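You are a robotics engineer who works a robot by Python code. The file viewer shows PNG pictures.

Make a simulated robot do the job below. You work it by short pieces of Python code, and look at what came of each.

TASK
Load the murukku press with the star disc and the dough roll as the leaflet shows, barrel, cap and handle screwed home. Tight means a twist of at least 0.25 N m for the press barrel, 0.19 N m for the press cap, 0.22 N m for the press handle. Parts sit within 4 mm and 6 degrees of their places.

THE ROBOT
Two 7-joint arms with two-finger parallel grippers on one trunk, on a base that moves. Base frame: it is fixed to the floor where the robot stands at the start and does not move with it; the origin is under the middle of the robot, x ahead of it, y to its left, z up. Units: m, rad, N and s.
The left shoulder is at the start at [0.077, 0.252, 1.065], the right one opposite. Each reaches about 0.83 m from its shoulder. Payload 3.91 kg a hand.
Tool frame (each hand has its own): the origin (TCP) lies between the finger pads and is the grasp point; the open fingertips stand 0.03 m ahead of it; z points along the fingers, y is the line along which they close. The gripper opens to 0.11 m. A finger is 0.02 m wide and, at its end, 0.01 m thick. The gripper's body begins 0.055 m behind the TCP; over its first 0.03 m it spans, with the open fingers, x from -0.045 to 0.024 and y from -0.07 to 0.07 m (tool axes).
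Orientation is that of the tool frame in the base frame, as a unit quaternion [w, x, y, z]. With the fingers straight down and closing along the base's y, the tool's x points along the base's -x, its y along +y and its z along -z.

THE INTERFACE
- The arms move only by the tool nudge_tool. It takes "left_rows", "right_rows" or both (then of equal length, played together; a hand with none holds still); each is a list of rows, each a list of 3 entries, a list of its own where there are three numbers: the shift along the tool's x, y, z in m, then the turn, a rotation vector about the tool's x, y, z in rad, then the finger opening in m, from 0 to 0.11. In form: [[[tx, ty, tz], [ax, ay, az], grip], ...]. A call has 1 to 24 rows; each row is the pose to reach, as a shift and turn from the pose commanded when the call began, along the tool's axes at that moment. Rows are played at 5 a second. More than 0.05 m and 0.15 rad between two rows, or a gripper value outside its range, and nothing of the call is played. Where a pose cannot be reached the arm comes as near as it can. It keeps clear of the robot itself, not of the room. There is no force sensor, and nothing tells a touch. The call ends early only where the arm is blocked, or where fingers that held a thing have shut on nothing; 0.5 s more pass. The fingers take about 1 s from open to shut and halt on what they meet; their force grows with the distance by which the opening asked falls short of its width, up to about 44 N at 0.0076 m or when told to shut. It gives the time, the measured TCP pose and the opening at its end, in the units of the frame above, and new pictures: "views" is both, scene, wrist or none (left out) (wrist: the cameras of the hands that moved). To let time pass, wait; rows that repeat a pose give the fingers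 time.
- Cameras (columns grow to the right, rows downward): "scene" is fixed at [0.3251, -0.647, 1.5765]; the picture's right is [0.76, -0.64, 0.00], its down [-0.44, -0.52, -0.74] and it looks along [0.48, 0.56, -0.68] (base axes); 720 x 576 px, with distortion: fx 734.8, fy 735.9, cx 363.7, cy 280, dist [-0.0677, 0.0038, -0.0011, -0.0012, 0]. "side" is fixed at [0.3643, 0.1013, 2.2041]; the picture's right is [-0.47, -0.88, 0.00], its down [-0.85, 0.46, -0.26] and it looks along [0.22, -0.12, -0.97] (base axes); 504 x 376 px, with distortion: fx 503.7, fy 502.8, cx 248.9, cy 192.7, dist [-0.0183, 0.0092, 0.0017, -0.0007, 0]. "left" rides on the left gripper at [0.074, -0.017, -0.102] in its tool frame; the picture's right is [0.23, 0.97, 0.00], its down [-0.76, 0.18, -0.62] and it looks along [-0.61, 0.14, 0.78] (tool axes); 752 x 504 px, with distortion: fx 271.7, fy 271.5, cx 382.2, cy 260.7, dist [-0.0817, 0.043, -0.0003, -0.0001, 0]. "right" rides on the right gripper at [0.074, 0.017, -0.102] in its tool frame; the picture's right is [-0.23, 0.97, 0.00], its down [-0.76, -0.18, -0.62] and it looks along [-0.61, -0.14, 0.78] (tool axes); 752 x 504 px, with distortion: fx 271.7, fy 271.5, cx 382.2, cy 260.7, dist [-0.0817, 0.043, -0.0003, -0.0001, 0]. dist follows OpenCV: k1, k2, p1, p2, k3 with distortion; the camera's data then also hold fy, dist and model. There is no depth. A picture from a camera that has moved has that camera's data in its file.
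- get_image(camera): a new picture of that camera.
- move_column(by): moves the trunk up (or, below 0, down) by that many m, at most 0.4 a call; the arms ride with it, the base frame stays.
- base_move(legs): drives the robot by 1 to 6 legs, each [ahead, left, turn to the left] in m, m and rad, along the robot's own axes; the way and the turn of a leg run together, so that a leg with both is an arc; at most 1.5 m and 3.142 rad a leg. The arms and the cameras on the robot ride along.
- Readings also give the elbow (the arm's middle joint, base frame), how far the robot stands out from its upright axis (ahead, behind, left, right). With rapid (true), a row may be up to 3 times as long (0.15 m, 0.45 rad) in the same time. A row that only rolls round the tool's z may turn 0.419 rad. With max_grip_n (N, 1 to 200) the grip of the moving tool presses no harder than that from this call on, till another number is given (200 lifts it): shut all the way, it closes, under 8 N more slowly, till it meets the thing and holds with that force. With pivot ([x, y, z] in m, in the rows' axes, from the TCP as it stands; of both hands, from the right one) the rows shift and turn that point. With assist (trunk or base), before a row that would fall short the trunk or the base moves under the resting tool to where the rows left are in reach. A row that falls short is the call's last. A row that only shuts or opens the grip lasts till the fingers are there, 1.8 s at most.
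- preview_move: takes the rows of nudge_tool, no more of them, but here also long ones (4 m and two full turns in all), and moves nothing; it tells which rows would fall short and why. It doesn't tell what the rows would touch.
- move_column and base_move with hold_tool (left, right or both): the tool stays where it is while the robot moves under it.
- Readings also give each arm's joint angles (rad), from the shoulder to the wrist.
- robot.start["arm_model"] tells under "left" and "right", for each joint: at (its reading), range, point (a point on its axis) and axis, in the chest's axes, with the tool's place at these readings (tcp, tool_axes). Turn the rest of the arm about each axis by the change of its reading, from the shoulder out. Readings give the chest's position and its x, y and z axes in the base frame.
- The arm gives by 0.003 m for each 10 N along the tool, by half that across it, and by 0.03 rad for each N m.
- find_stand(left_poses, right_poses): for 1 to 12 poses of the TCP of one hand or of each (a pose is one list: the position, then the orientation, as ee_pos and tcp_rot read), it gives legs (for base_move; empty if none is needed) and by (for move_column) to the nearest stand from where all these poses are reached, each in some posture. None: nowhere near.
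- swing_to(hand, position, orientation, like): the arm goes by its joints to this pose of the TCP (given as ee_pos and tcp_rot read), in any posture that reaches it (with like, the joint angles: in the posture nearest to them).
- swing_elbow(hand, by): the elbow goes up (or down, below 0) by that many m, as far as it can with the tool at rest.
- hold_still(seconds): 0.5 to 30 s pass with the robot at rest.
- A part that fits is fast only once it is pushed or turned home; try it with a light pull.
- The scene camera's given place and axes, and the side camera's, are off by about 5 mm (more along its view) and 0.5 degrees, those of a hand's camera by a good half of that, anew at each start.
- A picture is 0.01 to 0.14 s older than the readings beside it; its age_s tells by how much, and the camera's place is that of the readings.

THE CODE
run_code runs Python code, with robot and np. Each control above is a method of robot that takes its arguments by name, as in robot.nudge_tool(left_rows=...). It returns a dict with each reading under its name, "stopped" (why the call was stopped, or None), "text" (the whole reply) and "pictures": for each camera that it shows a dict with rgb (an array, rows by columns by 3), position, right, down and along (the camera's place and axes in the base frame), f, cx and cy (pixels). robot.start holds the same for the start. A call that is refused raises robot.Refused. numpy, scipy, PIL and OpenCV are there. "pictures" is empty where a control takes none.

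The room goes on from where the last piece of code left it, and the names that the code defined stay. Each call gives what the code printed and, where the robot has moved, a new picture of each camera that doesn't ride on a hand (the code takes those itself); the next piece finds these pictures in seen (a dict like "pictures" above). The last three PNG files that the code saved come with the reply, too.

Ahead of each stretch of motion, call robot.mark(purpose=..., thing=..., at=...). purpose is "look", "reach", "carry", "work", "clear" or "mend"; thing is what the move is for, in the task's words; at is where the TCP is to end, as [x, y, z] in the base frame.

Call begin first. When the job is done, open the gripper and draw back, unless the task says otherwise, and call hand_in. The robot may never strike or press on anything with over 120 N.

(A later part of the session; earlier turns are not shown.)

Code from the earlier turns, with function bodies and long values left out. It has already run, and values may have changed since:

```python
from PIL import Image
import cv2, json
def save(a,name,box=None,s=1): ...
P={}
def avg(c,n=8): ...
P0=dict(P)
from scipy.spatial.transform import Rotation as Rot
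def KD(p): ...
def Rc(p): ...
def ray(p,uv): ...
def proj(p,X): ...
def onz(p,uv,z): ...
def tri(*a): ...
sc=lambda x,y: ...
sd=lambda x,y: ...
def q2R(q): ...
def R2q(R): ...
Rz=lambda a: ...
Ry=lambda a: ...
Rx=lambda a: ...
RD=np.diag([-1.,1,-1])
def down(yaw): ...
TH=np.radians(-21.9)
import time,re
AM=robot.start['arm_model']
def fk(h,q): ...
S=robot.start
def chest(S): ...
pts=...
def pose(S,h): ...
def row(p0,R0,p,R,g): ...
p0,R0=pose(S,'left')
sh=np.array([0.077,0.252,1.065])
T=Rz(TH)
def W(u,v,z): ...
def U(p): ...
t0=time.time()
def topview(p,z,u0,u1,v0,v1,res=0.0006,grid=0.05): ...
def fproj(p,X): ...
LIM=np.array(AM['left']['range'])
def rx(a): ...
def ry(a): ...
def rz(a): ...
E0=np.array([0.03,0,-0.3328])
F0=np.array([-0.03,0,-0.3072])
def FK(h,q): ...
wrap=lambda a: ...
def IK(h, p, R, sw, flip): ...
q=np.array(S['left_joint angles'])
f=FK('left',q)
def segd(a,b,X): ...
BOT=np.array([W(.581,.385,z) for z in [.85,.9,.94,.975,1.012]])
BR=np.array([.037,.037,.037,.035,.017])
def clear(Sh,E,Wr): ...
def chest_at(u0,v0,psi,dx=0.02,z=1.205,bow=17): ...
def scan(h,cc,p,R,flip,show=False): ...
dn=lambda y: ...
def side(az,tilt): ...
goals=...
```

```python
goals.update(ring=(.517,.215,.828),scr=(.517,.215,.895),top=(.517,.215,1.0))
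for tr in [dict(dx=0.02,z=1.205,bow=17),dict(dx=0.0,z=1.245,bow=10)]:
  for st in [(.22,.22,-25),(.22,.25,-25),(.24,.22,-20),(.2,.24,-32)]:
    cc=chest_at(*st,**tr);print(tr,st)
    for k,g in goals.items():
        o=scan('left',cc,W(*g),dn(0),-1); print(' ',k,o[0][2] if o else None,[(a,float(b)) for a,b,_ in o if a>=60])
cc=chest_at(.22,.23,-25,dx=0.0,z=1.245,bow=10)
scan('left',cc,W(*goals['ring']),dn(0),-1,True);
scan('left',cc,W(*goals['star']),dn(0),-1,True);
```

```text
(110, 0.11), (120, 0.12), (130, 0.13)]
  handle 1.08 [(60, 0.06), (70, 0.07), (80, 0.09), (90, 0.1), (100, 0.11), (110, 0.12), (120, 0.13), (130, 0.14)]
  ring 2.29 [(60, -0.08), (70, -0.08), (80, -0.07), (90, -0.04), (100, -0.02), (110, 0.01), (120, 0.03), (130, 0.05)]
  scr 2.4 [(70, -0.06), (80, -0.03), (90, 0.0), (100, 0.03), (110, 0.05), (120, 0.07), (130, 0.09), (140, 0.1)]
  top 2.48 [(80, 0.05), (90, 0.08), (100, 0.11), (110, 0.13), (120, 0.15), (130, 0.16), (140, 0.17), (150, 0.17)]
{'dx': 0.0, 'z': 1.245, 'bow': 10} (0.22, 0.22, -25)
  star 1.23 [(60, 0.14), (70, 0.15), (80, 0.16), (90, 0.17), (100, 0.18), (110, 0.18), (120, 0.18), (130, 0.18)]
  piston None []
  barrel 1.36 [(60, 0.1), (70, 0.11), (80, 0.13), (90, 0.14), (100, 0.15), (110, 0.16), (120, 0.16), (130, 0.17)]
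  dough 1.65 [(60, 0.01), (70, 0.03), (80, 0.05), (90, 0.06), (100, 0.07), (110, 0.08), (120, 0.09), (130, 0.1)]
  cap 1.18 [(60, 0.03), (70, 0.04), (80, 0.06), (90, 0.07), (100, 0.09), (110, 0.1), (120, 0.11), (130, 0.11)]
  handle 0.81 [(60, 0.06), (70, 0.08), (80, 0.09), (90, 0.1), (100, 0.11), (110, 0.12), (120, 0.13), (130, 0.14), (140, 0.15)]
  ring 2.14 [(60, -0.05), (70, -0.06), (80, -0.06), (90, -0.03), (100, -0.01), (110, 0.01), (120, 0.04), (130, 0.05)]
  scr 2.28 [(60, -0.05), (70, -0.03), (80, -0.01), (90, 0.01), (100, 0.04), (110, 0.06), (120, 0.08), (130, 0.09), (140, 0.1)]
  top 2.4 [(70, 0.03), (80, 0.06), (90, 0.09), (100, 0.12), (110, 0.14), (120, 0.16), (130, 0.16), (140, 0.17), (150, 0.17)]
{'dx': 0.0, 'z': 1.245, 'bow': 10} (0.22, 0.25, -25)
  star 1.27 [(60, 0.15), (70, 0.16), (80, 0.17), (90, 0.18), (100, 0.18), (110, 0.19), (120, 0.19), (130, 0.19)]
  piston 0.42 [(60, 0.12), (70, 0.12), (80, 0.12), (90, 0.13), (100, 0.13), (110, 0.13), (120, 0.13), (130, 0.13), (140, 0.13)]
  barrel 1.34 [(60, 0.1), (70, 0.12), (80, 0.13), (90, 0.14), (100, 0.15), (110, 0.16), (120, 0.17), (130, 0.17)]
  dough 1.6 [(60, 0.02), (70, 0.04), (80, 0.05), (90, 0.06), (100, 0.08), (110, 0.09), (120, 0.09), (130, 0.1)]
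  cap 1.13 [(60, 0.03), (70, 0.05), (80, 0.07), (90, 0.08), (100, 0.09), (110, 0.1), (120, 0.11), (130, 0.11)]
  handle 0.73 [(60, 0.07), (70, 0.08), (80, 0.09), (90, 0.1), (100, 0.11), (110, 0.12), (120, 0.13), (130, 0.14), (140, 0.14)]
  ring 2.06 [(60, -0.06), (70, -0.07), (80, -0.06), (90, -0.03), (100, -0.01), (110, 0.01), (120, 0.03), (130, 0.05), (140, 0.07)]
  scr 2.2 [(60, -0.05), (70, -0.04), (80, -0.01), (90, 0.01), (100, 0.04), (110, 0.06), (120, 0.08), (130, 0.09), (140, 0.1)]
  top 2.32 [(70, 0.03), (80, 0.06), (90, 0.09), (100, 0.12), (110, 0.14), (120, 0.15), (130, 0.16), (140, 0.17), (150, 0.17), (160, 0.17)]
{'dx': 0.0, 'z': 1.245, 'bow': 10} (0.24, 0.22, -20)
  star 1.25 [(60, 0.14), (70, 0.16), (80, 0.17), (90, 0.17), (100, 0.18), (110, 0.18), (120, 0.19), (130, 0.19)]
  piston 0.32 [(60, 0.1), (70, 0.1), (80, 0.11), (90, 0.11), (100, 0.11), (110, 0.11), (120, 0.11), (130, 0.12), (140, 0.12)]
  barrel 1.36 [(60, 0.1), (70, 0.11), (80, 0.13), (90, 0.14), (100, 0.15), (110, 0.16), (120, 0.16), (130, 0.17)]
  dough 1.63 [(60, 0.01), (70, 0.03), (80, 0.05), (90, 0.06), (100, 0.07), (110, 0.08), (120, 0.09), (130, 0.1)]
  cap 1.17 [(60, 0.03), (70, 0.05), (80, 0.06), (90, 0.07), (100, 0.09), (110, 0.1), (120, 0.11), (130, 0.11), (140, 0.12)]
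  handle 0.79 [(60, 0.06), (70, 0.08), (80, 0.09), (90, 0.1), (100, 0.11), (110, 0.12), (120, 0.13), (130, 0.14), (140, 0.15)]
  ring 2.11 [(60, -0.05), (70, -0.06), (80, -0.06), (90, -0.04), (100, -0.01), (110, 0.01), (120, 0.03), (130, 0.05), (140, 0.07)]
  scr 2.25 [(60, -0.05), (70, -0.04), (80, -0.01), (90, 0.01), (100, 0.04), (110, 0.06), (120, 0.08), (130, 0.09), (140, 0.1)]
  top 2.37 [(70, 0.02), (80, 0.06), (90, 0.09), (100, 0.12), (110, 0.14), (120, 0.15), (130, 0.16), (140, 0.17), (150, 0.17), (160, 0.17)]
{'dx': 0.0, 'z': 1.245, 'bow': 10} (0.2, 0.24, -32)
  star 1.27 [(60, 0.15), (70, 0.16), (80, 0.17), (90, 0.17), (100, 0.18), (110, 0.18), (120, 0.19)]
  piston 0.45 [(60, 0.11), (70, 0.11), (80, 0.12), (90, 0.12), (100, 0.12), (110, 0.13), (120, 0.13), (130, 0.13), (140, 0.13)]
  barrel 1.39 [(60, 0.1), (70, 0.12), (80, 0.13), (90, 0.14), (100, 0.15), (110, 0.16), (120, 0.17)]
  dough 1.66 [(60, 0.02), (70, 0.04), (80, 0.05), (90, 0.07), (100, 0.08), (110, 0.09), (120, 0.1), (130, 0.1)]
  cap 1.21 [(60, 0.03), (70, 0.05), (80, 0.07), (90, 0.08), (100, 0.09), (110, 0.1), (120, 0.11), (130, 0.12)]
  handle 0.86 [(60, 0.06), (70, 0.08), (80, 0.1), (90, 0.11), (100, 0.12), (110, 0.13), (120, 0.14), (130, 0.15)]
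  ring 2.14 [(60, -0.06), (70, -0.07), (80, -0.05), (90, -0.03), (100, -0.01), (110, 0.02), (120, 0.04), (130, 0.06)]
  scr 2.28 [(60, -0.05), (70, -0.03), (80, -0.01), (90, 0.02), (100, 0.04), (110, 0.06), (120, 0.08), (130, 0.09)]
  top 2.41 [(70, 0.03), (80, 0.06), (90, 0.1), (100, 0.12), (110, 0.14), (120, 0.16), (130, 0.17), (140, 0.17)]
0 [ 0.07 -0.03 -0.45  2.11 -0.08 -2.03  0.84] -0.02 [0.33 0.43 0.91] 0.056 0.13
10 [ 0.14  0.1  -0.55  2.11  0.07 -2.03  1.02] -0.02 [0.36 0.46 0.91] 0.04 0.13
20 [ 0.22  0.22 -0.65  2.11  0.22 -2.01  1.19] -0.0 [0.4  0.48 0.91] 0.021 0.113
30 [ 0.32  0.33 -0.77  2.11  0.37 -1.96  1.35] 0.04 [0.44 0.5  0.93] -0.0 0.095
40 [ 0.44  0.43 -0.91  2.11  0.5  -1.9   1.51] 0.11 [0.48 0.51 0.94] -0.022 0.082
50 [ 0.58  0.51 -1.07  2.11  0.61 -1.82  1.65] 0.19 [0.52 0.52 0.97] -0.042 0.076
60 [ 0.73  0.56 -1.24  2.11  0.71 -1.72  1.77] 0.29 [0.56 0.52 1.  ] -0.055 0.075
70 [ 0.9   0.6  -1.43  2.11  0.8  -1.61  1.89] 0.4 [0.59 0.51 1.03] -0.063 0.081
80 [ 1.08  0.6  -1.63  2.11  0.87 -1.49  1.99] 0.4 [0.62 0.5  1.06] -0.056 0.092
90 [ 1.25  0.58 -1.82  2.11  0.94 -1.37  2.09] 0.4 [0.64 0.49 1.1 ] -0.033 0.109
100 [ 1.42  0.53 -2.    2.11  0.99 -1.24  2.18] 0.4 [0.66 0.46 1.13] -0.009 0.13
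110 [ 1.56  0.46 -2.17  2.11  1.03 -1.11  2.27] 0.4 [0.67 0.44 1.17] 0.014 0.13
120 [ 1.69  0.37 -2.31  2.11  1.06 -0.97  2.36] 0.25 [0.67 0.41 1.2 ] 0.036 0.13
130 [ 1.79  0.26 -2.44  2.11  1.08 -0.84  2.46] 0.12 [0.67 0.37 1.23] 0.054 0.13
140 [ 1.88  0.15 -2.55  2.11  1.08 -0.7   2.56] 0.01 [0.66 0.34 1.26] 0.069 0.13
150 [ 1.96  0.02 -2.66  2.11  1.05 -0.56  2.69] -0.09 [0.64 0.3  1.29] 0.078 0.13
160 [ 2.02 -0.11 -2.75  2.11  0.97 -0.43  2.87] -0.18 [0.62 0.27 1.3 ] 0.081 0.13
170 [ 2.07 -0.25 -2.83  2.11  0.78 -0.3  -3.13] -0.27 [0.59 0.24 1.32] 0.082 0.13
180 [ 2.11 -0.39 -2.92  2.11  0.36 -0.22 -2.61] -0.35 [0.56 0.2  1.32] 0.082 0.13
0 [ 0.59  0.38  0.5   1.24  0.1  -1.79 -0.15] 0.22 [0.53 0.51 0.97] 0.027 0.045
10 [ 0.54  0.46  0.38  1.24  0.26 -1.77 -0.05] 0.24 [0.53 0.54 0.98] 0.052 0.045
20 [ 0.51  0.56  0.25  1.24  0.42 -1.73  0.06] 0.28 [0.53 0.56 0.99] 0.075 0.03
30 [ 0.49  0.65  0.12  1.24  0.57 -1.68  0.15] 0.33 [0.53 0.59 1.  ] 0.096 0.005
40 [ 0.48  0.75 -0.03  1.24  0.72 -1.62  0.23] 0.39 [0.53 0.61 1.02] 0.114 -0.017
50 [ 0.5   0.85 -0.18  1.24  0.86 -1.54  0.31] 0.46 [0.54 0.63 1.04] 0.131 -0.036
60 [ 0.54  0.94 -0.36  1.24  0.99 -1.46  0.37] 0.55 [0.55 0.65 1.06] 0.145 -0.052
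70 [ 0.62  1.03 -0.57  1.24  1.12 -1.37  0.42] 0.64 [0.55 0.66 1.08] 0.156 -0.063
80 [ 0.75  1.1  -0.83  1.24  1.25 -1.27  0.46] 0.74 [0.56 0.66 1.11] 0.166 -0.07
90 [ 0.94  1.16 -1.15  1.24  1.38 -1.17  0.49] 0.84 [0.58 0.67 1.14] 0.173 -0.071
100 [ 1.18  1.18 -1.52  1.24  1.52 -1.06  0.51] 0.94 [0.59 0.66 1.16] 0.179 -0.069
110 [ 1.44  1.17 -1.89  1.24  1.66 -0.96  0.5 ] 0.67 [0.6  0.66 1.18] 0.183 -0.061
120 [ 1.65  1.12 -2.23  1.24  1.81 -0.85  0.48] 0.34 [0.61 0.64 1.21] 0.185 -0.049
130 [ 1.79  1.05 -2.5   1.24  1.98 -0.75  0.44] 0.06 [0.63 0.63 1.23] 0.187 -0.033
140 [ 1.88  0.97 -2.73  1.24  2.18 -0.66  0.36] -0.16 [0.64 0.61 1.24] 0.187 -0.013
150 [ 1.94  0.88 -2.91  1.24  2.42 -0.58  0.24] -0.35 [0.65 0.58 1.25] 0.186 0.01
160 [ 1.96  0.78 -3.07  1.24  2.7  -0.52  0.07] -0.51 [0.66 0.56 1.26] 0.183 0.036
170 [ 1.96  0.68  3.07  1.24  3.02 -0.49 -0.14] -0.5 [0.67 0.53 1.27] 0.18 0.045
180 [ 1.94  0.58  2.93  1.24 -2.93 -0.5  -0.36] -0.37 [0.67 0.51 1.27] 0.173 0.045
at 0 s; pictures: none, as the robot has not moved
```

```python
from scipy.interpolate import CubicSpline,PchipInterpolator
def rv(R): return Rot.from_matrix(R).as_rotvec()
def sample(fn,dp=0.04,da=0.135,ease=True,nmin=1):
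    ts=np.linspace(0,1,401);Ps=[fn(t) for t in ts]
    ds=[max(np.linalg.norm(Ps[i+1][0]-Ps[i][0])/dp,np.linalg.norm(rv(Ps[i][1].T@Ps[i+1][1]))/da)+1e-9 for i in range(400)]
    s=np.r_[0,np.cumsum(ds)];n=max(nmin,int(np.ceil(s[-1]+(1 if ease and s[-1]>1.5 else 0))))
    w=np.ones(n)
    if ease and n>2: w[0]=w[-1]=0.5
    return [fn(t) for t in np.interp(np.cumsum(w)/w.sum()*s[-1],s,ts)]
def sim(h,q,cc,path,sub=4,show=1):
    c,C=cc;q=np.array(q,float);out=[]
    for i,(p,R,g) in enumerate(path):
        pc=C.T@(p-c);Rc_=C.T@R
        for k in range(40):
            f=FK(h,q);e=np.r_[pc-f[0],rv(Rc_@f[1].T)]
            if np.linalg.norm(e)<1e-4: break
            J=f[5].copy();dq=J.T@np.linalg.solve(J@J.T+1e-4*np.eye(6),e)
            bad=((q+dq*.3<LIM[:,0])&(dq<0))|((q+dq*.3>LIM[:,1])&(dq>0))
            if bad.any(): J[:,bad]=0;dq=J.T@np.linalg.solve(J@J.T+1e-4*np.eye(6),e)
            q=np.clip(q+dq*(0.3 if k<10 else 1),LIM[:,0]-.005,LIM[:,1]+.005)
        Sh,E,Wr=[C@x+c for x in f[2:5]];b,w=clear(Sh,E,Wr)
        if show and (i%show==0 or i==len(path)-1): print(i,q.round(2),'tcp',U(p).round(3),'E',U(E).round(2),'W',U(Wr).round(2),'bot %.3f wall %.3f err %.3f'%(b,w,np.linalg.norm(e)))
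    return q
CMD={h:[*pose(S,h),0.11] for h in('left','right')}
pa=CMD['right'][0];pb=W(.455,.248,.85)
for sg in (1,-1):
    def fn(t): return pa+(pb-pa)*t, side(21.9*(1-t),90-78*t)@rz(sg*np.pi*(t-1)),0.11-0.02*t
    path=sample(fn,da=.148,ease=False);print(sg,len(path),np.linalg.norm(rv(fn(0)[1].T@CMD['right'][1])))
    sim('right',S['right_joint angles'],chest(S),path,show=4)
goals.update(ring=(.53,-.075,.828),scr=(.53,-.075,.895),top=(.53,-.075,1.0))
cc=chest_at(.222,.125,-45,dx=0.012,z=1.225,bow=14)
for k,g in goals.items():
    c,C=cc;o=[]
    for sw in range(50,140,20):
        q=IK('left',C.T@(W(*g)-c),C.T@dn(0),np.radians(sw),-1);f=FK('left',q);b,w=clear(*[C@x+c for x in f[2:5]])
        o.append('%d: m%.2f b%.2f w%.2f j7 %.1f|'%(sw,np.minimum(q-LIM[:,0],LIM[:,1]-q)[:6].min(),b,w,q[6]))
    print(k,round(q[3],2),*o)
```

```text
1 25 0.0019999993333338554
0 [ 2.36  0.58 -1.05  2.17 -1.07  1.98 -1.27] tcp [0.368 0.002 1.089] E [ 0.49 -0.25  1.15] W [ 0.36 -0.    1.28] bot 0.432 wall 0.606 err 0.000
4 [ 2.39  0.53 -1.22  2.24 -1.35  1.87 -0.71] tcp [0.382 0.042 1.05 ] E [ 0.49 -0.23  1.15] W [0.33 0.03 1.23] bot 0.400 wall 0.578 err 0.000
8 [ 2.38  0.41 -1.39  2.27 -1.65  1.83 -0.08] tcp [0.397 0.083 1.011] E [ 0.49 -0.19  1.15] W [0.31 0.06 1.18] bot 0.363 wall 0.544 err 0.000
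12 [ 2.32  0.27 -1.54  2.24 -1.97  1.9   0.54] tcp [0.411 0.123 0.971] E [ 0.49 -0.14  1.13] W [0.29 0.1  1.12] bot 0.325 wall 0.505 err 0.000
16 [ 2.2   0.11 -1.68  2.11 -2.3   2.01  1.1 ] tcp [0.425 0.164 0.932] E [ 0.48 -0.09  1.09] W [0.28 0.15 1.05] bot 0.290 wall 0.460 err 0.000
20 [ 2.19 -0.08 -1.9   1.89 -2.48  2.01  1.72] tcp [0.44  0.206 0.891] E [ 0.45 -0.03  1.07] W [0.27 0.19 0.97] bot 0.258 wall 0.410 err 0.000
24 [ 2.11 -0.28 -2.1   1.56 -2.6   2.01  2.29] tcp [0.455 0.248 0.85 ] E [0.41 0.02 1.04] W [0.27 0.25 0.89] bot 0.230 wall 0.357 err 0.000
-1 22 0.001999999333333611
0 [ 2.32  0.56 -1.01  2.17 -1.09  2.01 -1.52] tcp [0.369 0.004 1.087] E [ 0.49 -0.24  1.14] W [0.36 0.   1.28] bot 0.430 wall 0.605 err 0.000
4 [ 2.24  0.45 -1.11  2.25 -1.48  2.01 -2.01] tcp [0.386 0.052 1.04 ] E [ 0.5  -0.2   1.11] W [0.33 0.04 1.22] bot 0.391 wall 0.570 err 0.000
8 [ 2.24  0.33 -1.34  2.27 -1.85  1.98 -2.48] tcp [0.403 0.1   0.994] E [ 0.49 -0.16  1.11] W [0.3  0.08 1.15] bot 0.347 wall 0.528 err 0.000
12 [ 2.3   0.17 -1.65  2.18 -2.14  1.92 -2.89] tcp [0.419 0.147 0.949] E [ 0.48 -0.11  1.12] W [0.28 0.13 1.08] bot 0.304 wall 0.479 err 0.000
16 [ 2.76 -0.3  -2.22  1.97 -1.95  1.46 -3.  ] tcp [0.435 0.192 0.904] E [0.36 0.   1.23] W [0.27 0.18 1.  ] bot 0.269 wall 0.427 err 0.000
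20 [ 2.6  -0.41 -2.52  2.22 -2.12  1.73 -3.  ] tcp [0.451 0.237 0.861] E [0.37 0.04 1.18] W [0.26 0.07 0.89] bot 0.326 wall 0.533 err 0.168
21 [ 2.51 -0.41 -2.57  2.29 -2.13  1.86 -3.  ] tcp [0.455 0.248 0.85 ] E [0.38 0.04 1.15] W [0.24 0.04 0.88] bot 0.329 wall 0.557 err 0.219
star 1.32 50: m0.48 b0.06 w0.04 j7 0.0| 70: m0.52 b0.09 w0.03 j7 0.1| 90: m0.23 b0.11 w0.02 j7 0.2| 110: m-0.16 b0.13 w0.03 j7 0.2| 130: m-1.30 b0.14 w0.05 j7 0.0|
piston 0.74 50: m0.57 b0.04 w0.04 j7 -0.2| 70: m0.69 b0.06 w0.04 j7 -0.1| 90: m0.70 b0.08 w0.04 j7 -0.1| 110: m0.70 b0.09 w0.04 j7 -0.1| 130: m0.32 b0.11 w0.04 j7 -0.2|
barrel 1.71 50: m0.27 b0.04 w0.07 j7 0.5| 70: m0.52 b0.08 w0.04 j7 0.6| 90: m0.03 b0.12 w0.04 j7 0.7| 110: m-1.11 b0.15 w0.06 j7 0.7| 130: m-0.33 b0.17 w0.11 j7 0.6|
dough 2.08 50: m0.25 b-0.03 w0.08 j7 0.9| 70: m0.43 b0.02 w0.05 j7 1.1| 90: m0.35 b0.06 w0.05 j7 1.2| 110: m-0.75 b0.09 w0.08 j7 1.3| 130: m-0.14 b0.11 w0.14 j7 1.4|
cap 1.7 50: m0.38 b-0.01 w0.11 j7 0.7| 70: m0.61 b0.04 w0.09 j7 0.8| 90: m0.82 b0.08 w0.09 j7 0.9| 110: m0.00 b0.12 w0.11 j7 1.0| 130: m-0.55 b0.15 w0.16 j7 1.0|
handle 1.46 50: m0.30 b0.01 w0.14 j7 0.6| 70: m0.51 b0.06 w0.11 j7 0.7| 90: m0.75 b0.10 w0.11 j7 0.7| 110: m-0.26 b0.14 w0.13 j7 0.7| 130: m-0.53 b0.16 w0.18 j7 0.6|
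ring 1.89 50: m0.15 b0.06 w0.30 j7 1.9| 70: m0.36 b0.09 w0.30 j7 2.1| 90: m0.61 b0.13 w0.30 j7 2.3| 110: m0.52 b0.17 w0.30 j7 2.4| 130: m0.24 b0.19 w0.30 j7 2.5|
scr 2.0 50: m-0.00 b0.08 w0.30 j7 2.0| 70: m0.24 b0.11 w0.30 j7 2.2| 90: m0.51 b0.14 w0.30 j7 2.3| 110: m0.51 b0.18 w0.30 j7 2.4| 130: m0.30 b0.20 w0.30 j7 2.5|
top 2.09 50: m-0.22 b0.12 w0.30 j7 2.2| 70: m0.06 b0.14 w0.30 j7 2.3| 90: m0.37 b0.16 w0.30 j7 2.4| 110: m0.42 b0.19 w0.30 j7 2.4| 130: m0.41 b0.20 w0.30 j7 2.3|
at 0 s; pictures: none, as the robot has not moved
```

```python
def rows(h,path): return [row(CMD[h][0],CMD[h][1],p,R,g) for p,R,g in path]
RING=W(.543,.248,.796)
Rg=side(30,28);pb=RING-0.085*Rg[:,2]+[0,0,.012]
for sg in (1,-1):
    def fn(t): return pa+(pb-pa)*t, side(21.9+8.1*t,90-62*t)@rz(sg*np.pi*(t-1)),0.11-0.02*t
    path=sample(fn,da=.148,ease=True);print(sg,len(path))
    sim('right',S['right_joint angles'],chest(S),path,show=4)
    print(robot.preview_move(right_rows=rows('right',path[-24:]))['text'])
cc=chest_at(.222,.125,-45,dx=0.012,z=1.225,bow=14)
scan('right',cc,W(.508,-.075,.797),side(0,10),1,True);
```

```text
1 23
0 [ 2.35  0.59 -1.03  2.16 -1.04  1.99 -1.34] tcp [ 0.367 -0.003  1.093] E [ 0.49 -0.25  1.14] W [ 0.36 -0.    1.28] bot 0.435 wall 0.609 err 0.000
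4 [ 2.35  0.56 -1.19  2.23 -1.34  1.86 -0.82] tcp [0.388 0.037 1.047] E [ 0.49 -0.24  1.14] W [0.35 0.02 1.23] bot 0.397 wall 0.584 err 0.000
8 [ 2.3   0.5  -1.34  2.28 -1.67  1.77 -0.23] tcp [0.409 0.077 1.001] E [ 0.49 -0.22  1.12] W [0.34 0.04 1.17] bot 0.358 wall 0.561 err 0.000
12 [ 2.18  0.43 -1.46  2.28 -2.06  1.75  0.35] tcp [0.429 0.117 0.955] E [ 0.5  -0.19  1.08] W [0.33 0.07 1.11] bot 0.321 wall 0.537 err 0.000
16 [ 2.    0.36 -1.54  2.22 -2.49  1.75  0.87] tcp [0.45  0.157 0.91 ] E [ 0.49 -0.17  1.02] W [0.33 0.09 1.04] bot 0.288 wall 0.513 err 0.000
20 [ 1.89  0.3  -1.66  2.09 -2.86  1.64  1.44] tcp [0.47  0.196 0.865] E [ 0.48 -0.15  0.98] W [0.33 0.12 0.97] bot 0.261 wall 0.488 err 0.000
22 [ 2.06  0.22 -1.91  2.02 -2.86  1.55  1.88] tcp [0.478 0.21  0.848] E [ 0.49 -0.12  1.03] W [0.33 0.13 0.94] bot 0.251 wall 0.478 err 0.000
every row is in reach
-1 25
0 [ 2.33  0.58 -1.    2.15 -1.04  2.01 -1.46] tcp [ 0.367 -0.003  1.093] E [ 0.49 -0.25  1.14] W [ 0.36 -0.    1.28] bot 0.435 wall 0.610 err 0.000
4 [ 2.22  0.5  -1.03  2.22 -1.35  2.01 -2.01] tcp [0.386 0.033 1.052] E [ 0.5  -0.22  1.11] W [0.35 0.02 1.24] bot 0.401 wall 0.587 err 0.000
8 [ 2.15  0.46 -1.14  2.27 -1.67  1.95 -2.57] tcp [0.405 0.069 1.01 ] E [ 0.5  -0.2   1.08] W [0.34 0.04 1.19] bot 0.366 wall 0.565 err 0.000
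12 [ 2.44  0.46 -1.63  2.29 -1.86  1.56 -3.  ] tcp [0.423 0.105 0.969] E [ 0.49 -0.21  1.16] W [0.33 0.06 1.13] bot 0.331 wall 0.544 err 0.000
16 [ 2.97  0.03 -2.31  2.26 -2.07  0.9  -3.  ] tcp [0.442 0.142 0.927] E [ 0.38 -0.11  1.3 ] W [0.33 0.08 1.06] bot 0.300 wall 0.523 err 0.006
20 [ 2.97 -0.35 -2.55  2.15 -2.42  0.85 -3.  ] tcp [0.461 0.178 0.885] E [ 0.32 -0.    1.28] W [0.33 0.1  0.99] bot 0.273 wall 0.503 err 0.013
24 [ 2.97 -0.4  -2.57  2.52 -2.69  1.38 -3.  ] tcp [0.478 0.21  0.848] E [0.31 0.01 1.27] W [0.28 0.03 0.96] bot 0.361 wall 0.578 err 0.523
right hand would fall short: row 16, 17, 18, 19, 20, 21, 22, 23 (row 16: joint 1, 7 at its end (1 is at the shoulder); short by 0.009 m and 0.105 rad; another posture of the arm reaches the last pose; with assist the robot looks for a place from which the rows are in reach)
0 [-0.04  0.02 -0.59  1.71 -2.05  0.2  -1.26] 0.43 [ 0.02 -0.02  0.89] 0.422 0.616
10 [ 0.04  0.13 -0.72  1.71 -2.55  0.1  -0.64] 0.31 [ 0.02 -0.06  0.89] 0.422 0.654
20 [ 0.13  0.21 -0.85  1.71  2.39  0.11  0.81] 0.47 [ 0.02 -0.1   0.89] 0.422 0.655
30 [ 0.24  0.29 -1.    1.71  2.02  0.22  1.31] 0.69 [ 0.03 -0.14  0.89] 0.422 0.655
40 [ 0.35  0.35 -1.16  1.71  1.94  0.35  1.5 ] 0.75 [ 0.04 -0.17  0.9 ] 0.422 0.655
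50 [ 0.48  0.39 -1.32  1.71  1.94  0.48  1.62] 0.79 [ 0.05 -0.2   0.91] 0.422 0.655
60 [ 0.62  0.41 -1.5   1.71  1.96  0.6   1.72] 0.8 [ 0.07 -0.23  0.93] 0.422 0.655
70 [ 0.76  0.41 -1.67  1.71  2.    0.73  1.81] 0.8 [ 0.1  -0.26  0.94] 0.422 0.655
80 [ 0.89  0.39 -1.84  1.71  2.05  0.85  1.89] 0.72 [ 0.13 -0.28  0.96] 0.422 0.655
90 [ 1.02  0.34 -2.01  1.71  2.11  0.97  1.98] 0.56 [ 0.16 -0.29  0.98] 0.422 0.655
100 [ 1.13  0.28 -2.17  1.71  2.17  1.08  2.06] 0.4 [ 0.19 -0.3   1.  ] 0.422 0.655
110 [ 1.24  0.2  -2.31  1.71  2.25  1.19  2.15] 0.25 [ 0.22 -0.3   1.02] 0.422 0.655
120 [ 1.32  0.11 -2.44  1.71  2.32  1.3   2.25] 0.12 [ 0.25 -0.29  1.04] 0.422 0.655
130 [ 1.4   0.01 -2.57  1.71  2.41  1.39  2.35] -0.0 [ 0.28 -0.27  1.06] 0.422 0.655
140 [ 1.46 -0.1  -2.69  1.71  2.51  1.48  2.45] -0.12 [ 0.31 -0.25  1.08] 0.422 0.655
150 [ 1.51 -0.22 -2.8   1.71  2.61  1.55  2.57] -0.23 [ 0.34 -0.23  1.1 ] 0.422 0.655
160 [ 1.55 -0.34 -2.91  1.71  2.72  1.61  2.69] -0.34 [ 0.36 -0.2   1.11] 0.422 0.655
170 [ 1.57 -0.46 -3.02  1.71  2.84  1.66  2.81] -0.45 [ 0.37 -0.17  1.12] 0.422 0.655
180 [ 1.58 -0.59 -3.13  1.71  2.96  1.7   2.95] -0.57 [ 0.38 -0.13  1.13] 0.422 0.655
at 0 s; pictures: scene, side
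```

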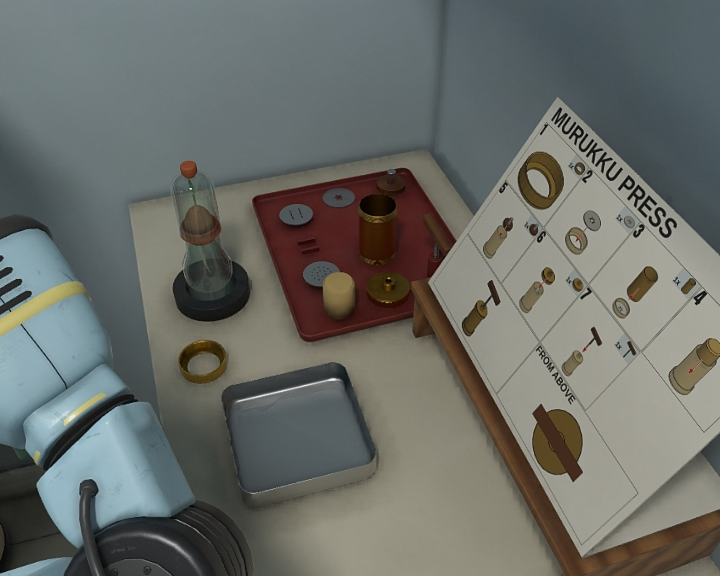

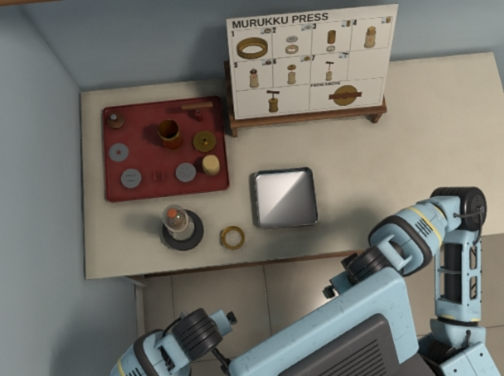

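```python
def rep(r,hands=('left','right')):
    global S
    S={**S,**{k:v for k,v in r.items() if k!='pictures'}}
    print('t',S['time_s'],'stopped',r['stopped'],'chest',S['chest position'],S['chest axes'][2],'base',S['robot x, y, heading'],'out',S['stands out'])
    for h in hands:
        p,R=pose(S,h);c,C=chest(S);f=FK(h,S[h+'_joint angles']);Sh,E,Wr=[C@x+c for x in f[2:5]]
        print(h,'tcp',U(p),'dev mm',(U(p-CMD[h][0])*1000).round(1),'rot',U(rv(R@CMD[h][1].T)).round(4),'gap',S[h+'_finger_gap'],'q',S[h+'_joint angles'],'E',U(S[h+'_elbow']).round(3),'bot/wall',np.round(clear(Sh,E,Wr),3))
def likeq(h,p,R,sw,flip):
    c,C=chest(S);return IK(h,C.T@(p-c),C.T@R,np.radians(sw),flip)
p1=W(.44,.15,.925);R1=side(30,33)
for sw in (70,90,110): 
    q=likeq('right',p1,R1,sw,-1);c,C=chest(S);print(q,U(C@FK('right',q)[3]+c))
q=likeq('right',p1,R1,100,-1)
robot.mark(purpose='reach',thing='press ring',at=list(map(float,RING)))
try:
    r=robot.swing_to(hand='right',position=p1.tolist(),orientation=[float(x) for x in R2q(R1)],like=q.tolist())
    CMD['right']=[p1,R1,.11];print(r['text']);rep(r)
    P['right']=avg('right',3);save(P['right']['rgb'],'a.png',None,2)
except robot.Refused as e: print(e)
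```

```text
[ 1.4139  0.2359 -1.1022  2.3263  0.038  -1.9484 -2.0878] [ 0.4231 -0.1569  0.8582]
[ 1.7171  0.3406 -1.3527  2.3263  0.2735 -1.8967 -1.7405] [ 0.4732 -0.171   0.9406]
[ 2.0452  0.3652 -1.6306  2.3263  0.4724 -1.7754 -1.4223] [ 0.4958 -0.1698  1.0354]
time_s: 6.2
left_ee_pos: [0.389, 0.1872, 1.094]
left_tcp_rot: [0.0, 0.0, 1.0, -0.001]
left_finger_gap: 0.11
left_joint angles: [2.391, 0.742, -1.145, 2.039, 2.051, -1.995, 1.445]
left_elbow: [0.3279, 0.4564, 1.1444]
right_ee_pos: [0.4635, -0.0261, 0.9256]
right_tcp_rot: [-0.034, 0.877, 0.062, 0.475]
right_finger_gap: 0.11
right_joint angles: [1.887, 0.365, -1.497, 2.327, 0.386, -1.84, -1.569]
right_elbow: [0.3892, -0.3451, 0.9902]
trunk travel left (down, up): [-0.328, 0.186]
robot x, y, heading: [0.0041, 0.0023, 0.001]
stands out: [0.503, 0.311, 0.531, 0.408]
chest position: [0.0594, 0.0003, 1.0755]
chest axes: [[0.8474, 0.0, -0.5309], [0.0, 1.0, 0.0001], [0.5309, -0.0001, 0.8474]]
t 6.2 stopped None chest [0.0594, 0.0003, 1.0755] [0.5309, -0.0001, 0.8474] base [0.0041, 0.0023, 0.001] out [0.503, 0.311, 0.531, 0.408]
left tcp [0.2911 0.3188 1.094 ] dev mm [ 0.  -0.1  0. ] rot [0. 0. 0.] gap 0.11 q [2.391, 0.742, -1.145, 2.039, 2.051, -1.995, 1.445] E [0.134 0.546 1.144] bot/wall [0.316 0.049]
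right tcp [0.4398 0.1487 0.9256] dev mm [-0.2 -1.3  0.6] rot [-0.0004  0.0021  0.0002] gap 0.11 q [1.887, 0.365, -1.497, 2.327, 0.386, -1.84, -1.569] E [ 0.49  -0.175  0.99 ] bot/wall [0.319 0.535]
at 6 s; pictures: scene, side, a.png
```

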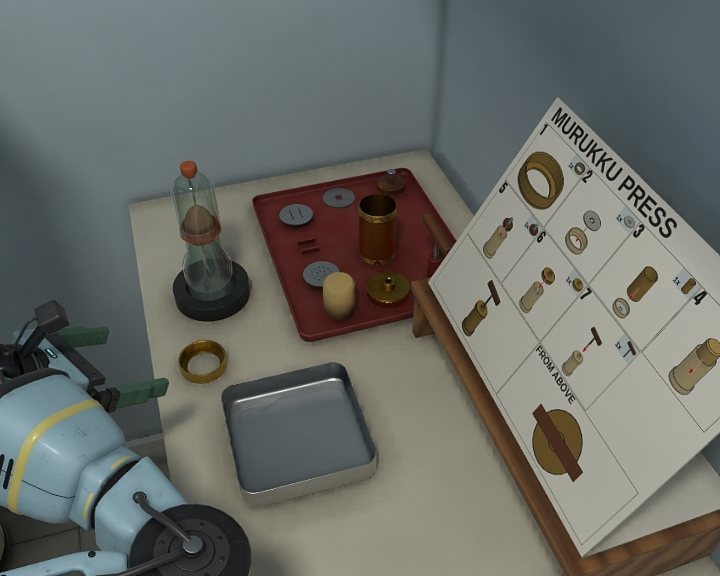

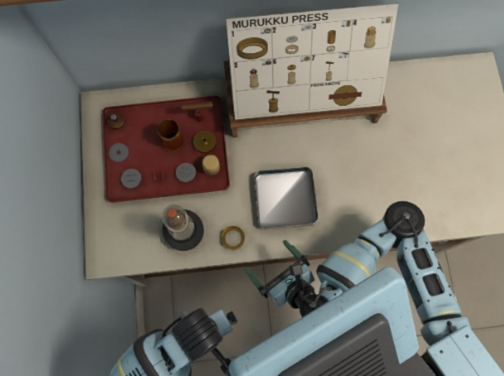

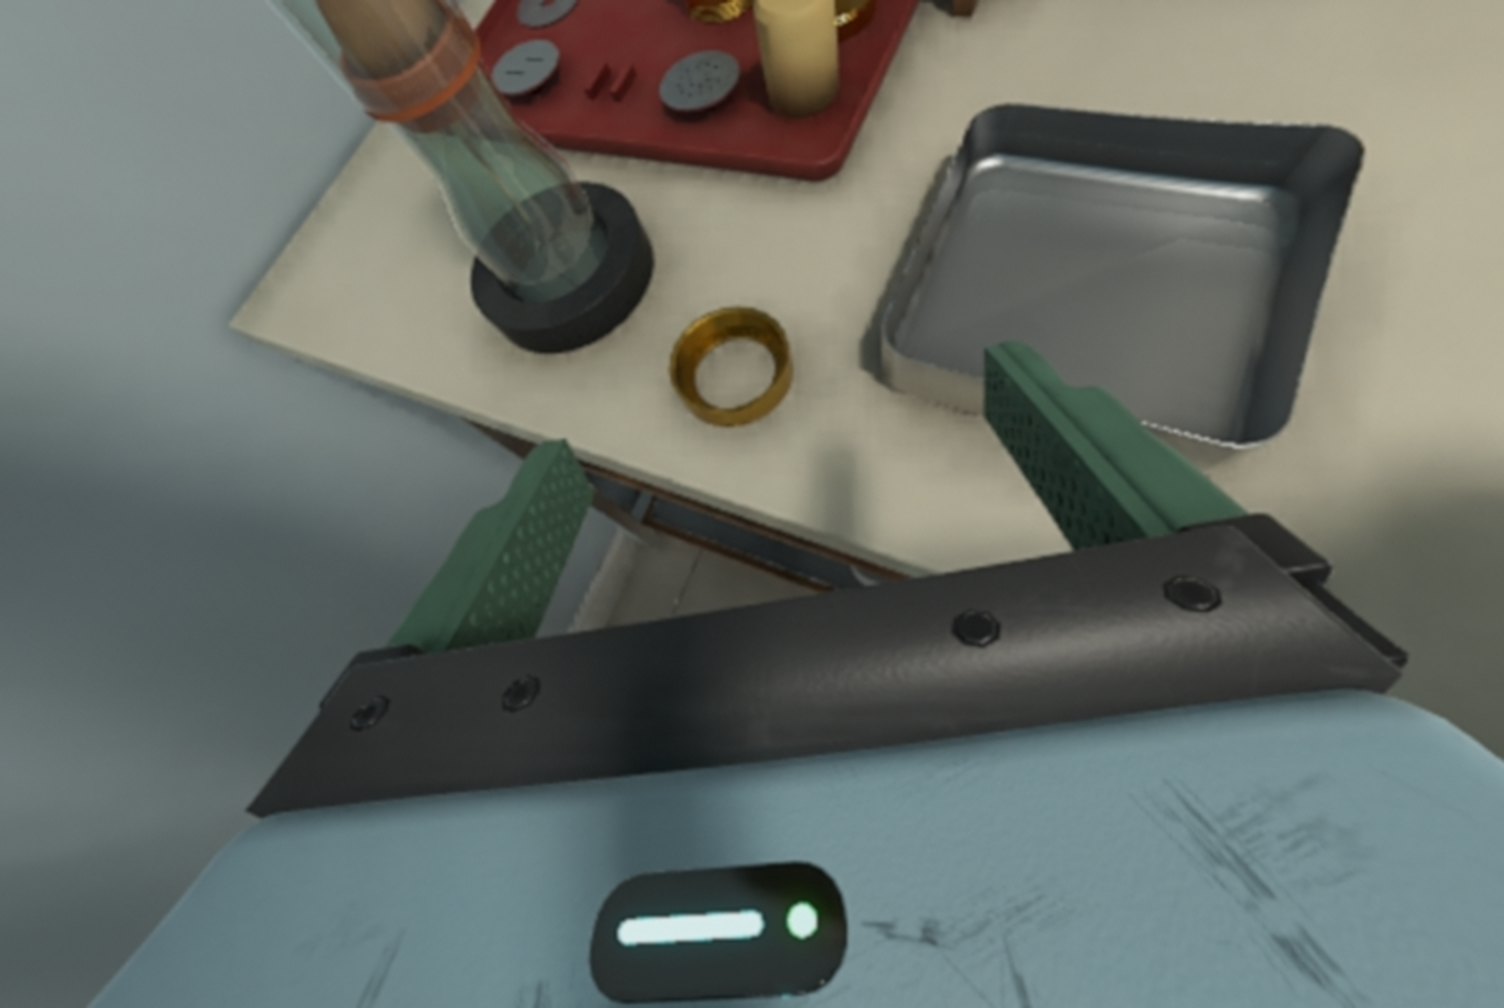

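```python
def circ(c,r,n=72,R=np.eye(3)):
    a=np.linspace(0,2*np.pi,n,endpoint=False);return np.array(c)+(np.stack([np.cos(a),np.sin(a),0*a],1)*r)@R.T
def ov(p,Xs,center=None,half=50,s=8,gain=1.3,hy=None):
    hy=hy or half
    if center is None: center=fproj(p,np.vstack(Xs)).mean(0)
    x0,y0=int(center[0]-half),int(center[1]-hy)
    im=np.array(Image.fromarray(p['rgb']).crop((x0,y0,x0+2*half,y0+2*hy)).resize((2*half*s,2*hy*s),Image.BICUBIC))
    im=np.clip(im*gain,0,255).astype(np.uint8)
    cols=[(0,255,0),(255,0,255),(0,255,255),(255,255,255),(255,0,0),(0,0,255)]
    for i,X in enumerate(Xs):
        for u,v in fproj(p,X): cv2.circle(im,(int(round((u-x0+.5)*s-.5)),int(round((v-y0+.5)*s-.5))),1,cols[i%6],-1)
    cv2.putText(im,'%d,%d x%d'%(x0,y0,s),(3,14),0,.5,(255,255,0),1)
    return im
def line(a,b,n=12): return np.linspace(a,b,n)
def fingers(p,R,g):
    L=[]
    for s in(-1,1):
        y=s*g/2;L+=[line([-.01,y,.03],[.01,y,.03]),line([.01,y,.03],[.01,y,-.02]),line([-.01,y,.03],[-.01,y,-.02]),line([.01,y,.03],[.01,y+s*.01,.03],6)]
    return np.vstack(L)@R.T+p
P1={c:avg(c,6) for c in['scene','side','right','left']};S1=dict(S)
p,R=pose(S,'right');F=fingers(p,R,.11)
ringm=lambda c:[circ(c,.033),circ(c-[0,0,.016],.033),circ(c-[0,0,.016],.023)]
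save(ov(P1['right'],[F]+ringm(RING),(390,220),150,5,hy=80),'a.png')
save(np.hstack([ov(P1['scene'],[F],None,60,7),ov(P1['side'],[F],None,30,14)]),'b.png')
save(np.hstack([ov(P1['scene'],ringm(RING),None,30,10),ov(P1['side'],ringm(RING),None,20,15),ov(P1['right'],ringm(RING),None,50,6)]),'c.png')
print(R.T@(P1['right']['position']-p),Rc(P1['right'])@R)
```

```text
[ 0.073   0.0148 -0.1021] [[-0.2273  0.9738  0.0001]
 [-0.7612 -0.1776 -0.6237]
 [-0.6074 -0.1419  0.7817]]
at 6 s; pictures: a.png, b.png, c.png
```

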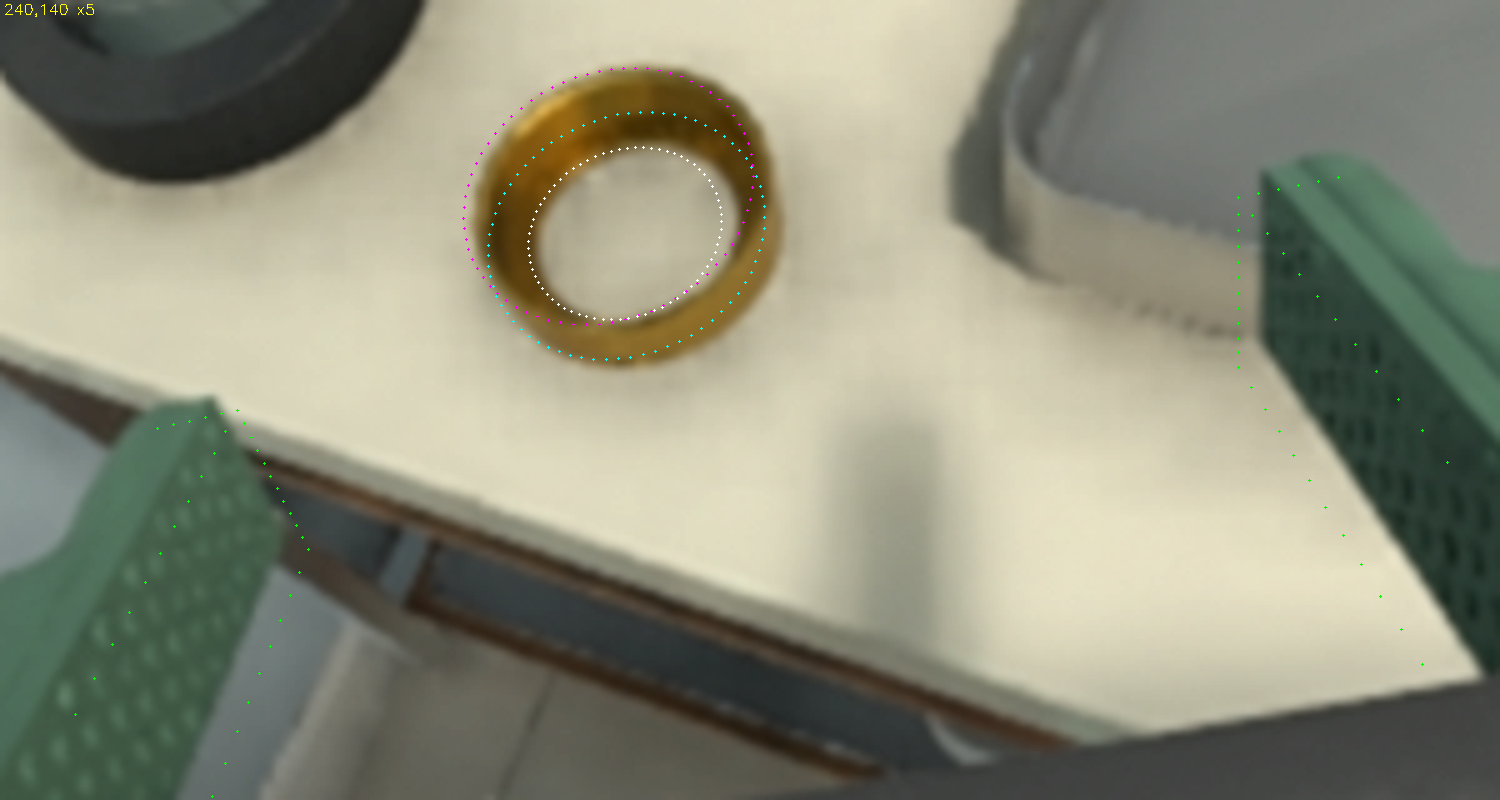

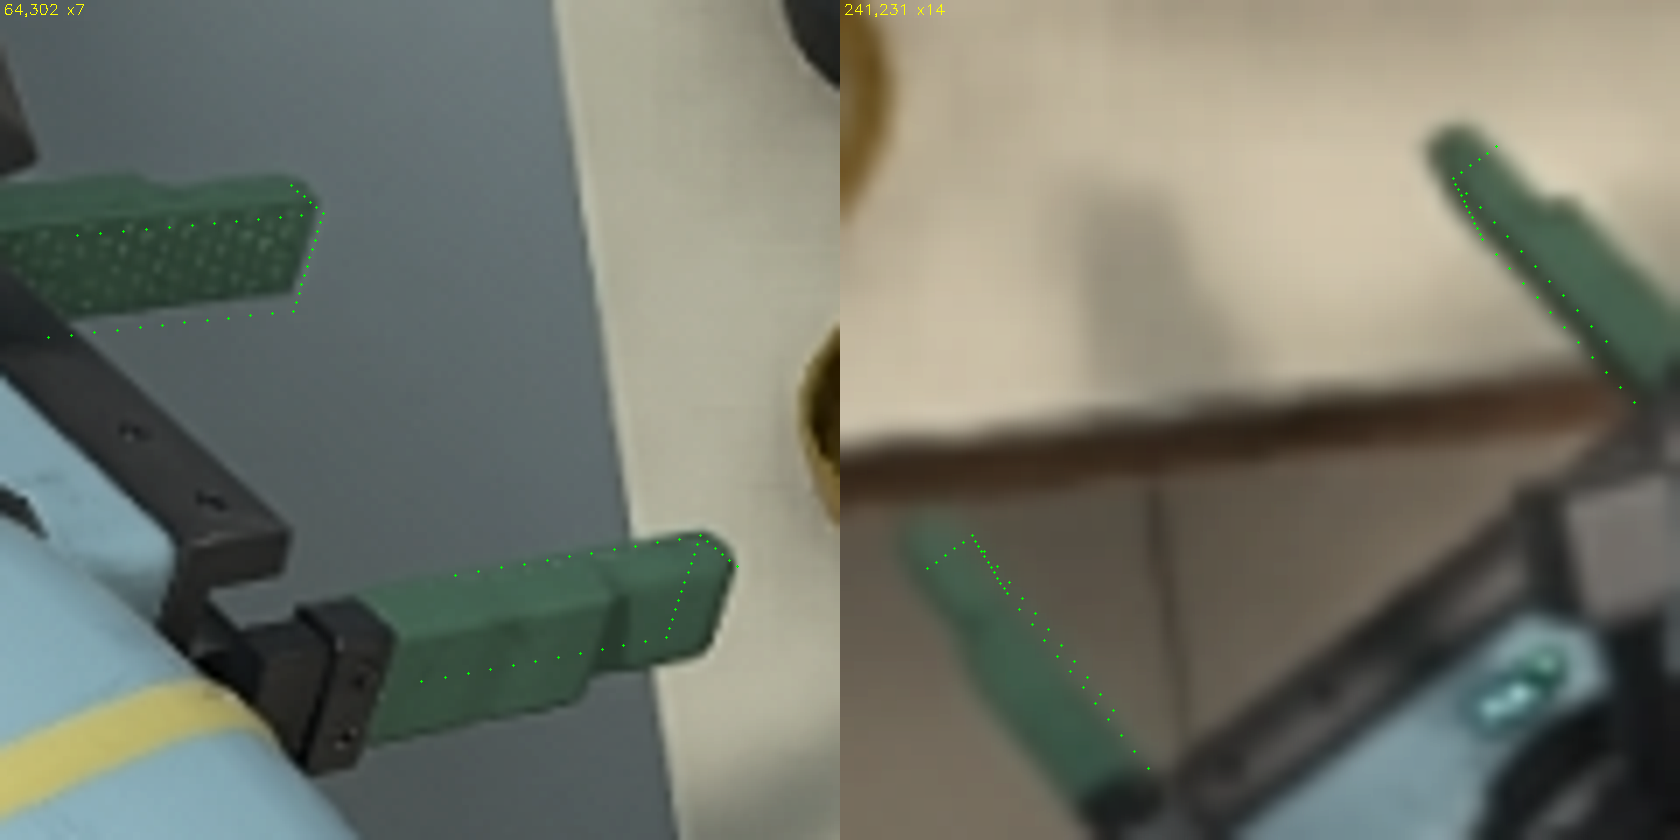

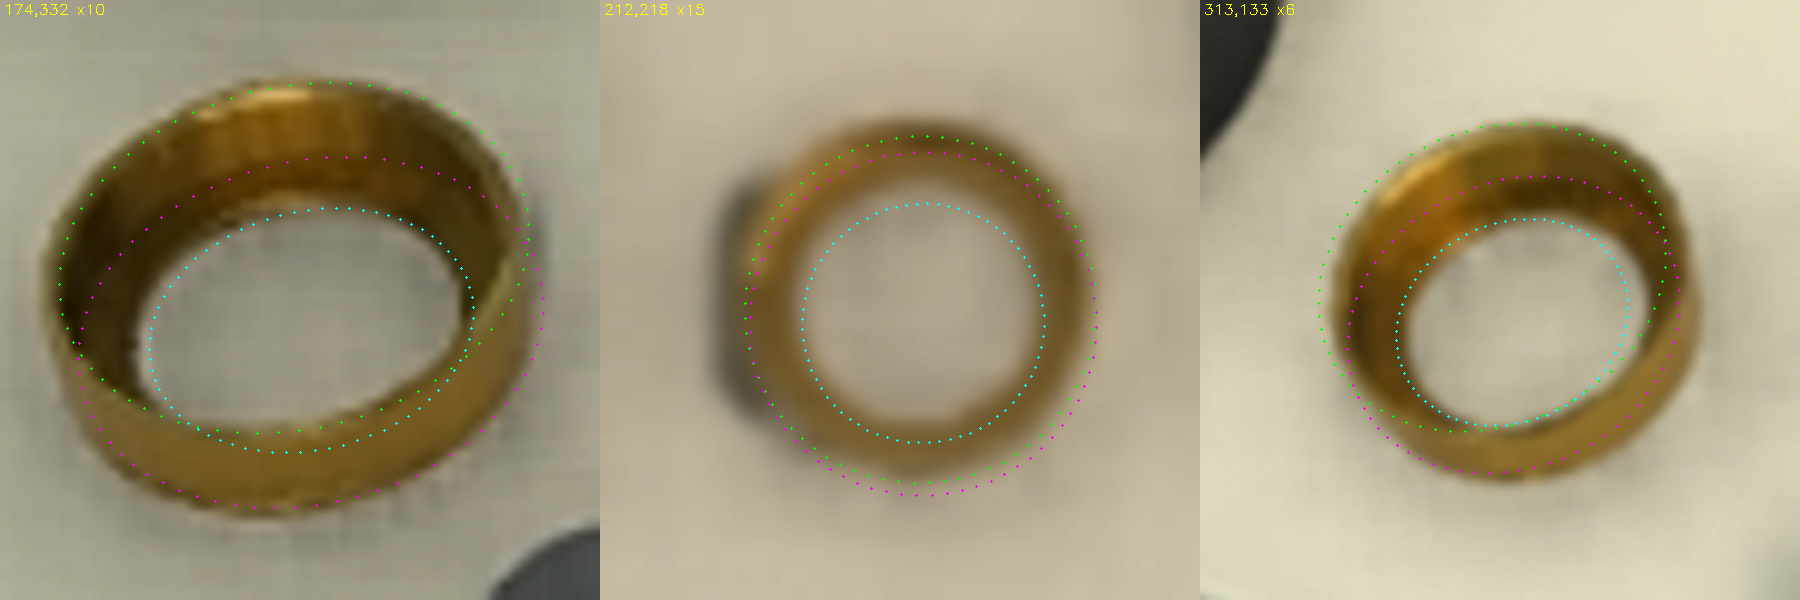

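```python
LOG=[]
def play(left=None,right=None,quiet=False,**kw):
    a={}
    n=max(len(x) for x in(left,right) if x)
    ps={h:(x+[x[-1]]*(n-len(x))) for h,x in(('left',left),('right',right)) if x}
    for i in range(0,n,24):
        a={h+'_rows':rows(h,x[i:i+24]) for h,x in ps.items()}
        r=robot.nudge_tool(**a,**kw)
        for h,x in ps.items(): CMD[h]=list(x[i:i+24][-1])
        extra=[l for l in r['text'].split('\n') if not re.match(r'(time_s|left_|right_|trunk travel|robot x|stands out|chest)',l)]
        if extra: print('NOTE',extra)
        if r['stopped'] or any('short' in l for l in extra): rep(r,list(ps)); raise RuntimeError('stopped')
    rep(r,list(ps));return r
def lin(a,b,**kw):
    w=rv(a[1].T@b[1])
    return sample(lambda t:(a[0]+(b[0]-a[0])*t,a[1]@Rot.from_rotvec(w*t).as_matrix(),a[2]+(b[2]-a[2])*t),**kw)
def snap(*cams,n=4):
    d={c:avg(c,n) for c in cams};d['S']=dict(S);d['CMD']={h:list(v) for h,v in CMD.items()};LOG.append(d)
    for h in cams:
        if h in CMD:
            p,R=pose(S,h);c,C=chest(S);f=FK(h,S[h+'_joint angles'])
            print('snap',len(LOG)-1,h,'cam in read',R.T@(d[h]['position']-p),'in cmd',CMD[h][1].T@(d[h]['position']-CMD[h][0]),'in fk',(C@f[1]).T@(d[h]['position']-C@f[0]-c))
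    return d
LOG.append({**P0,'S':robot.start,'CMD':{h:[*pose(robot.start,h),.11] for h in CMD}});LOG.append({**P1,'S':S1,'CMD':{h:list(v) for h,v in CMD.items()}})
RING=W(.542,.246,.796);Rg=side(30,28);hd=W(np.cos(np.radians(30)),.5,0)
pg=RING-0.016*hd;pg[2]=.806
path=lin(CMD['right'],(pg-.055*Rg[:,2],Rg,.088))
sim('right',S['right_joint angles'],chest(S),path+lin(path[-1],(pg,Rg,.088)),show=2)
play(right=path)
d=snap('right','scene','side');F=fingers(*CMD['right'])
save(ov(d['right'],[F]+ringm(RING),(390,210),150,5,hy=90),'a.png')
save(np.hstack([ov(d['scene'],[F]+ringm(RING),None,60,7),ov(d['side'],[F]+ringm(RING),None,30,14)]),'b.png')
```

```text
0 [ 1.87  0.36 -1.53  2.29  0.34 -1.8  -1.57] tcp [0.446 0.158 0.913] E [ 0.49 -0.17  0.98] W [0.31 0.08 1.02] bot 0.309 wall 0.527 err 0.000
2 [ 1.82  0.32 -1.63  2.12  0.19 -1.66 -1.55] tcp [0.469 0.19  0.867] E [ 0.48 -0.16  0.96] W [0.33 0.11 0.96] bot 0.270 wall 0.498 err 0.000
4 [ 1.78  0.28 -1.68  1.97  0.1  -1.56 -1.52] tcp [0.486 0.214 0.832] E [ 0.47 -0.15  0.95] W [0.34 0.13 0.92] bot 0.244 wall 0.475 err 0.000
6 [ 1.77  0.24 -1.69  1.77  0.09 -1.39 -1.53] tcp [0.528 0.238 0.806] E [ 0.47 -0.14  0.94] W [0.38 0.15 0.9 ] bot 0.197 wall 0.451 err 0.000
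NOTE ["right joints allow a turn about the tool's z of: [3.665, -2.269]"]
t 7.7 stopped None chest [0.0594, 0.0004, 1.0756] [0.5309, 0.0, 0.8474] base [0.0041, 0.0023, 0.001] out [0.569, 0.311, 0.531, 0.372]
right tcp [0.4855 0.2132 0.8288] dev mm [-0.6 -0.5 -3. ] rot [-0.0043 -0.0007  0.0056] gap 0.0879 q [1.768, 0.279, -1.679, 1.965, 0.089, -1.55, -1.529] E [ 0.474 -0.151  0.947] bot/wall [0.244 0.476]
snap 2 right cam in read [ 0.0742  0.0162 -0.1015] in cmd [ 0.0714  0.0163 -0.1006] in fk [ 0.0742  0.0156 -0.1025]
at 8 s; pictures: scene, side, a.png, b.png
```

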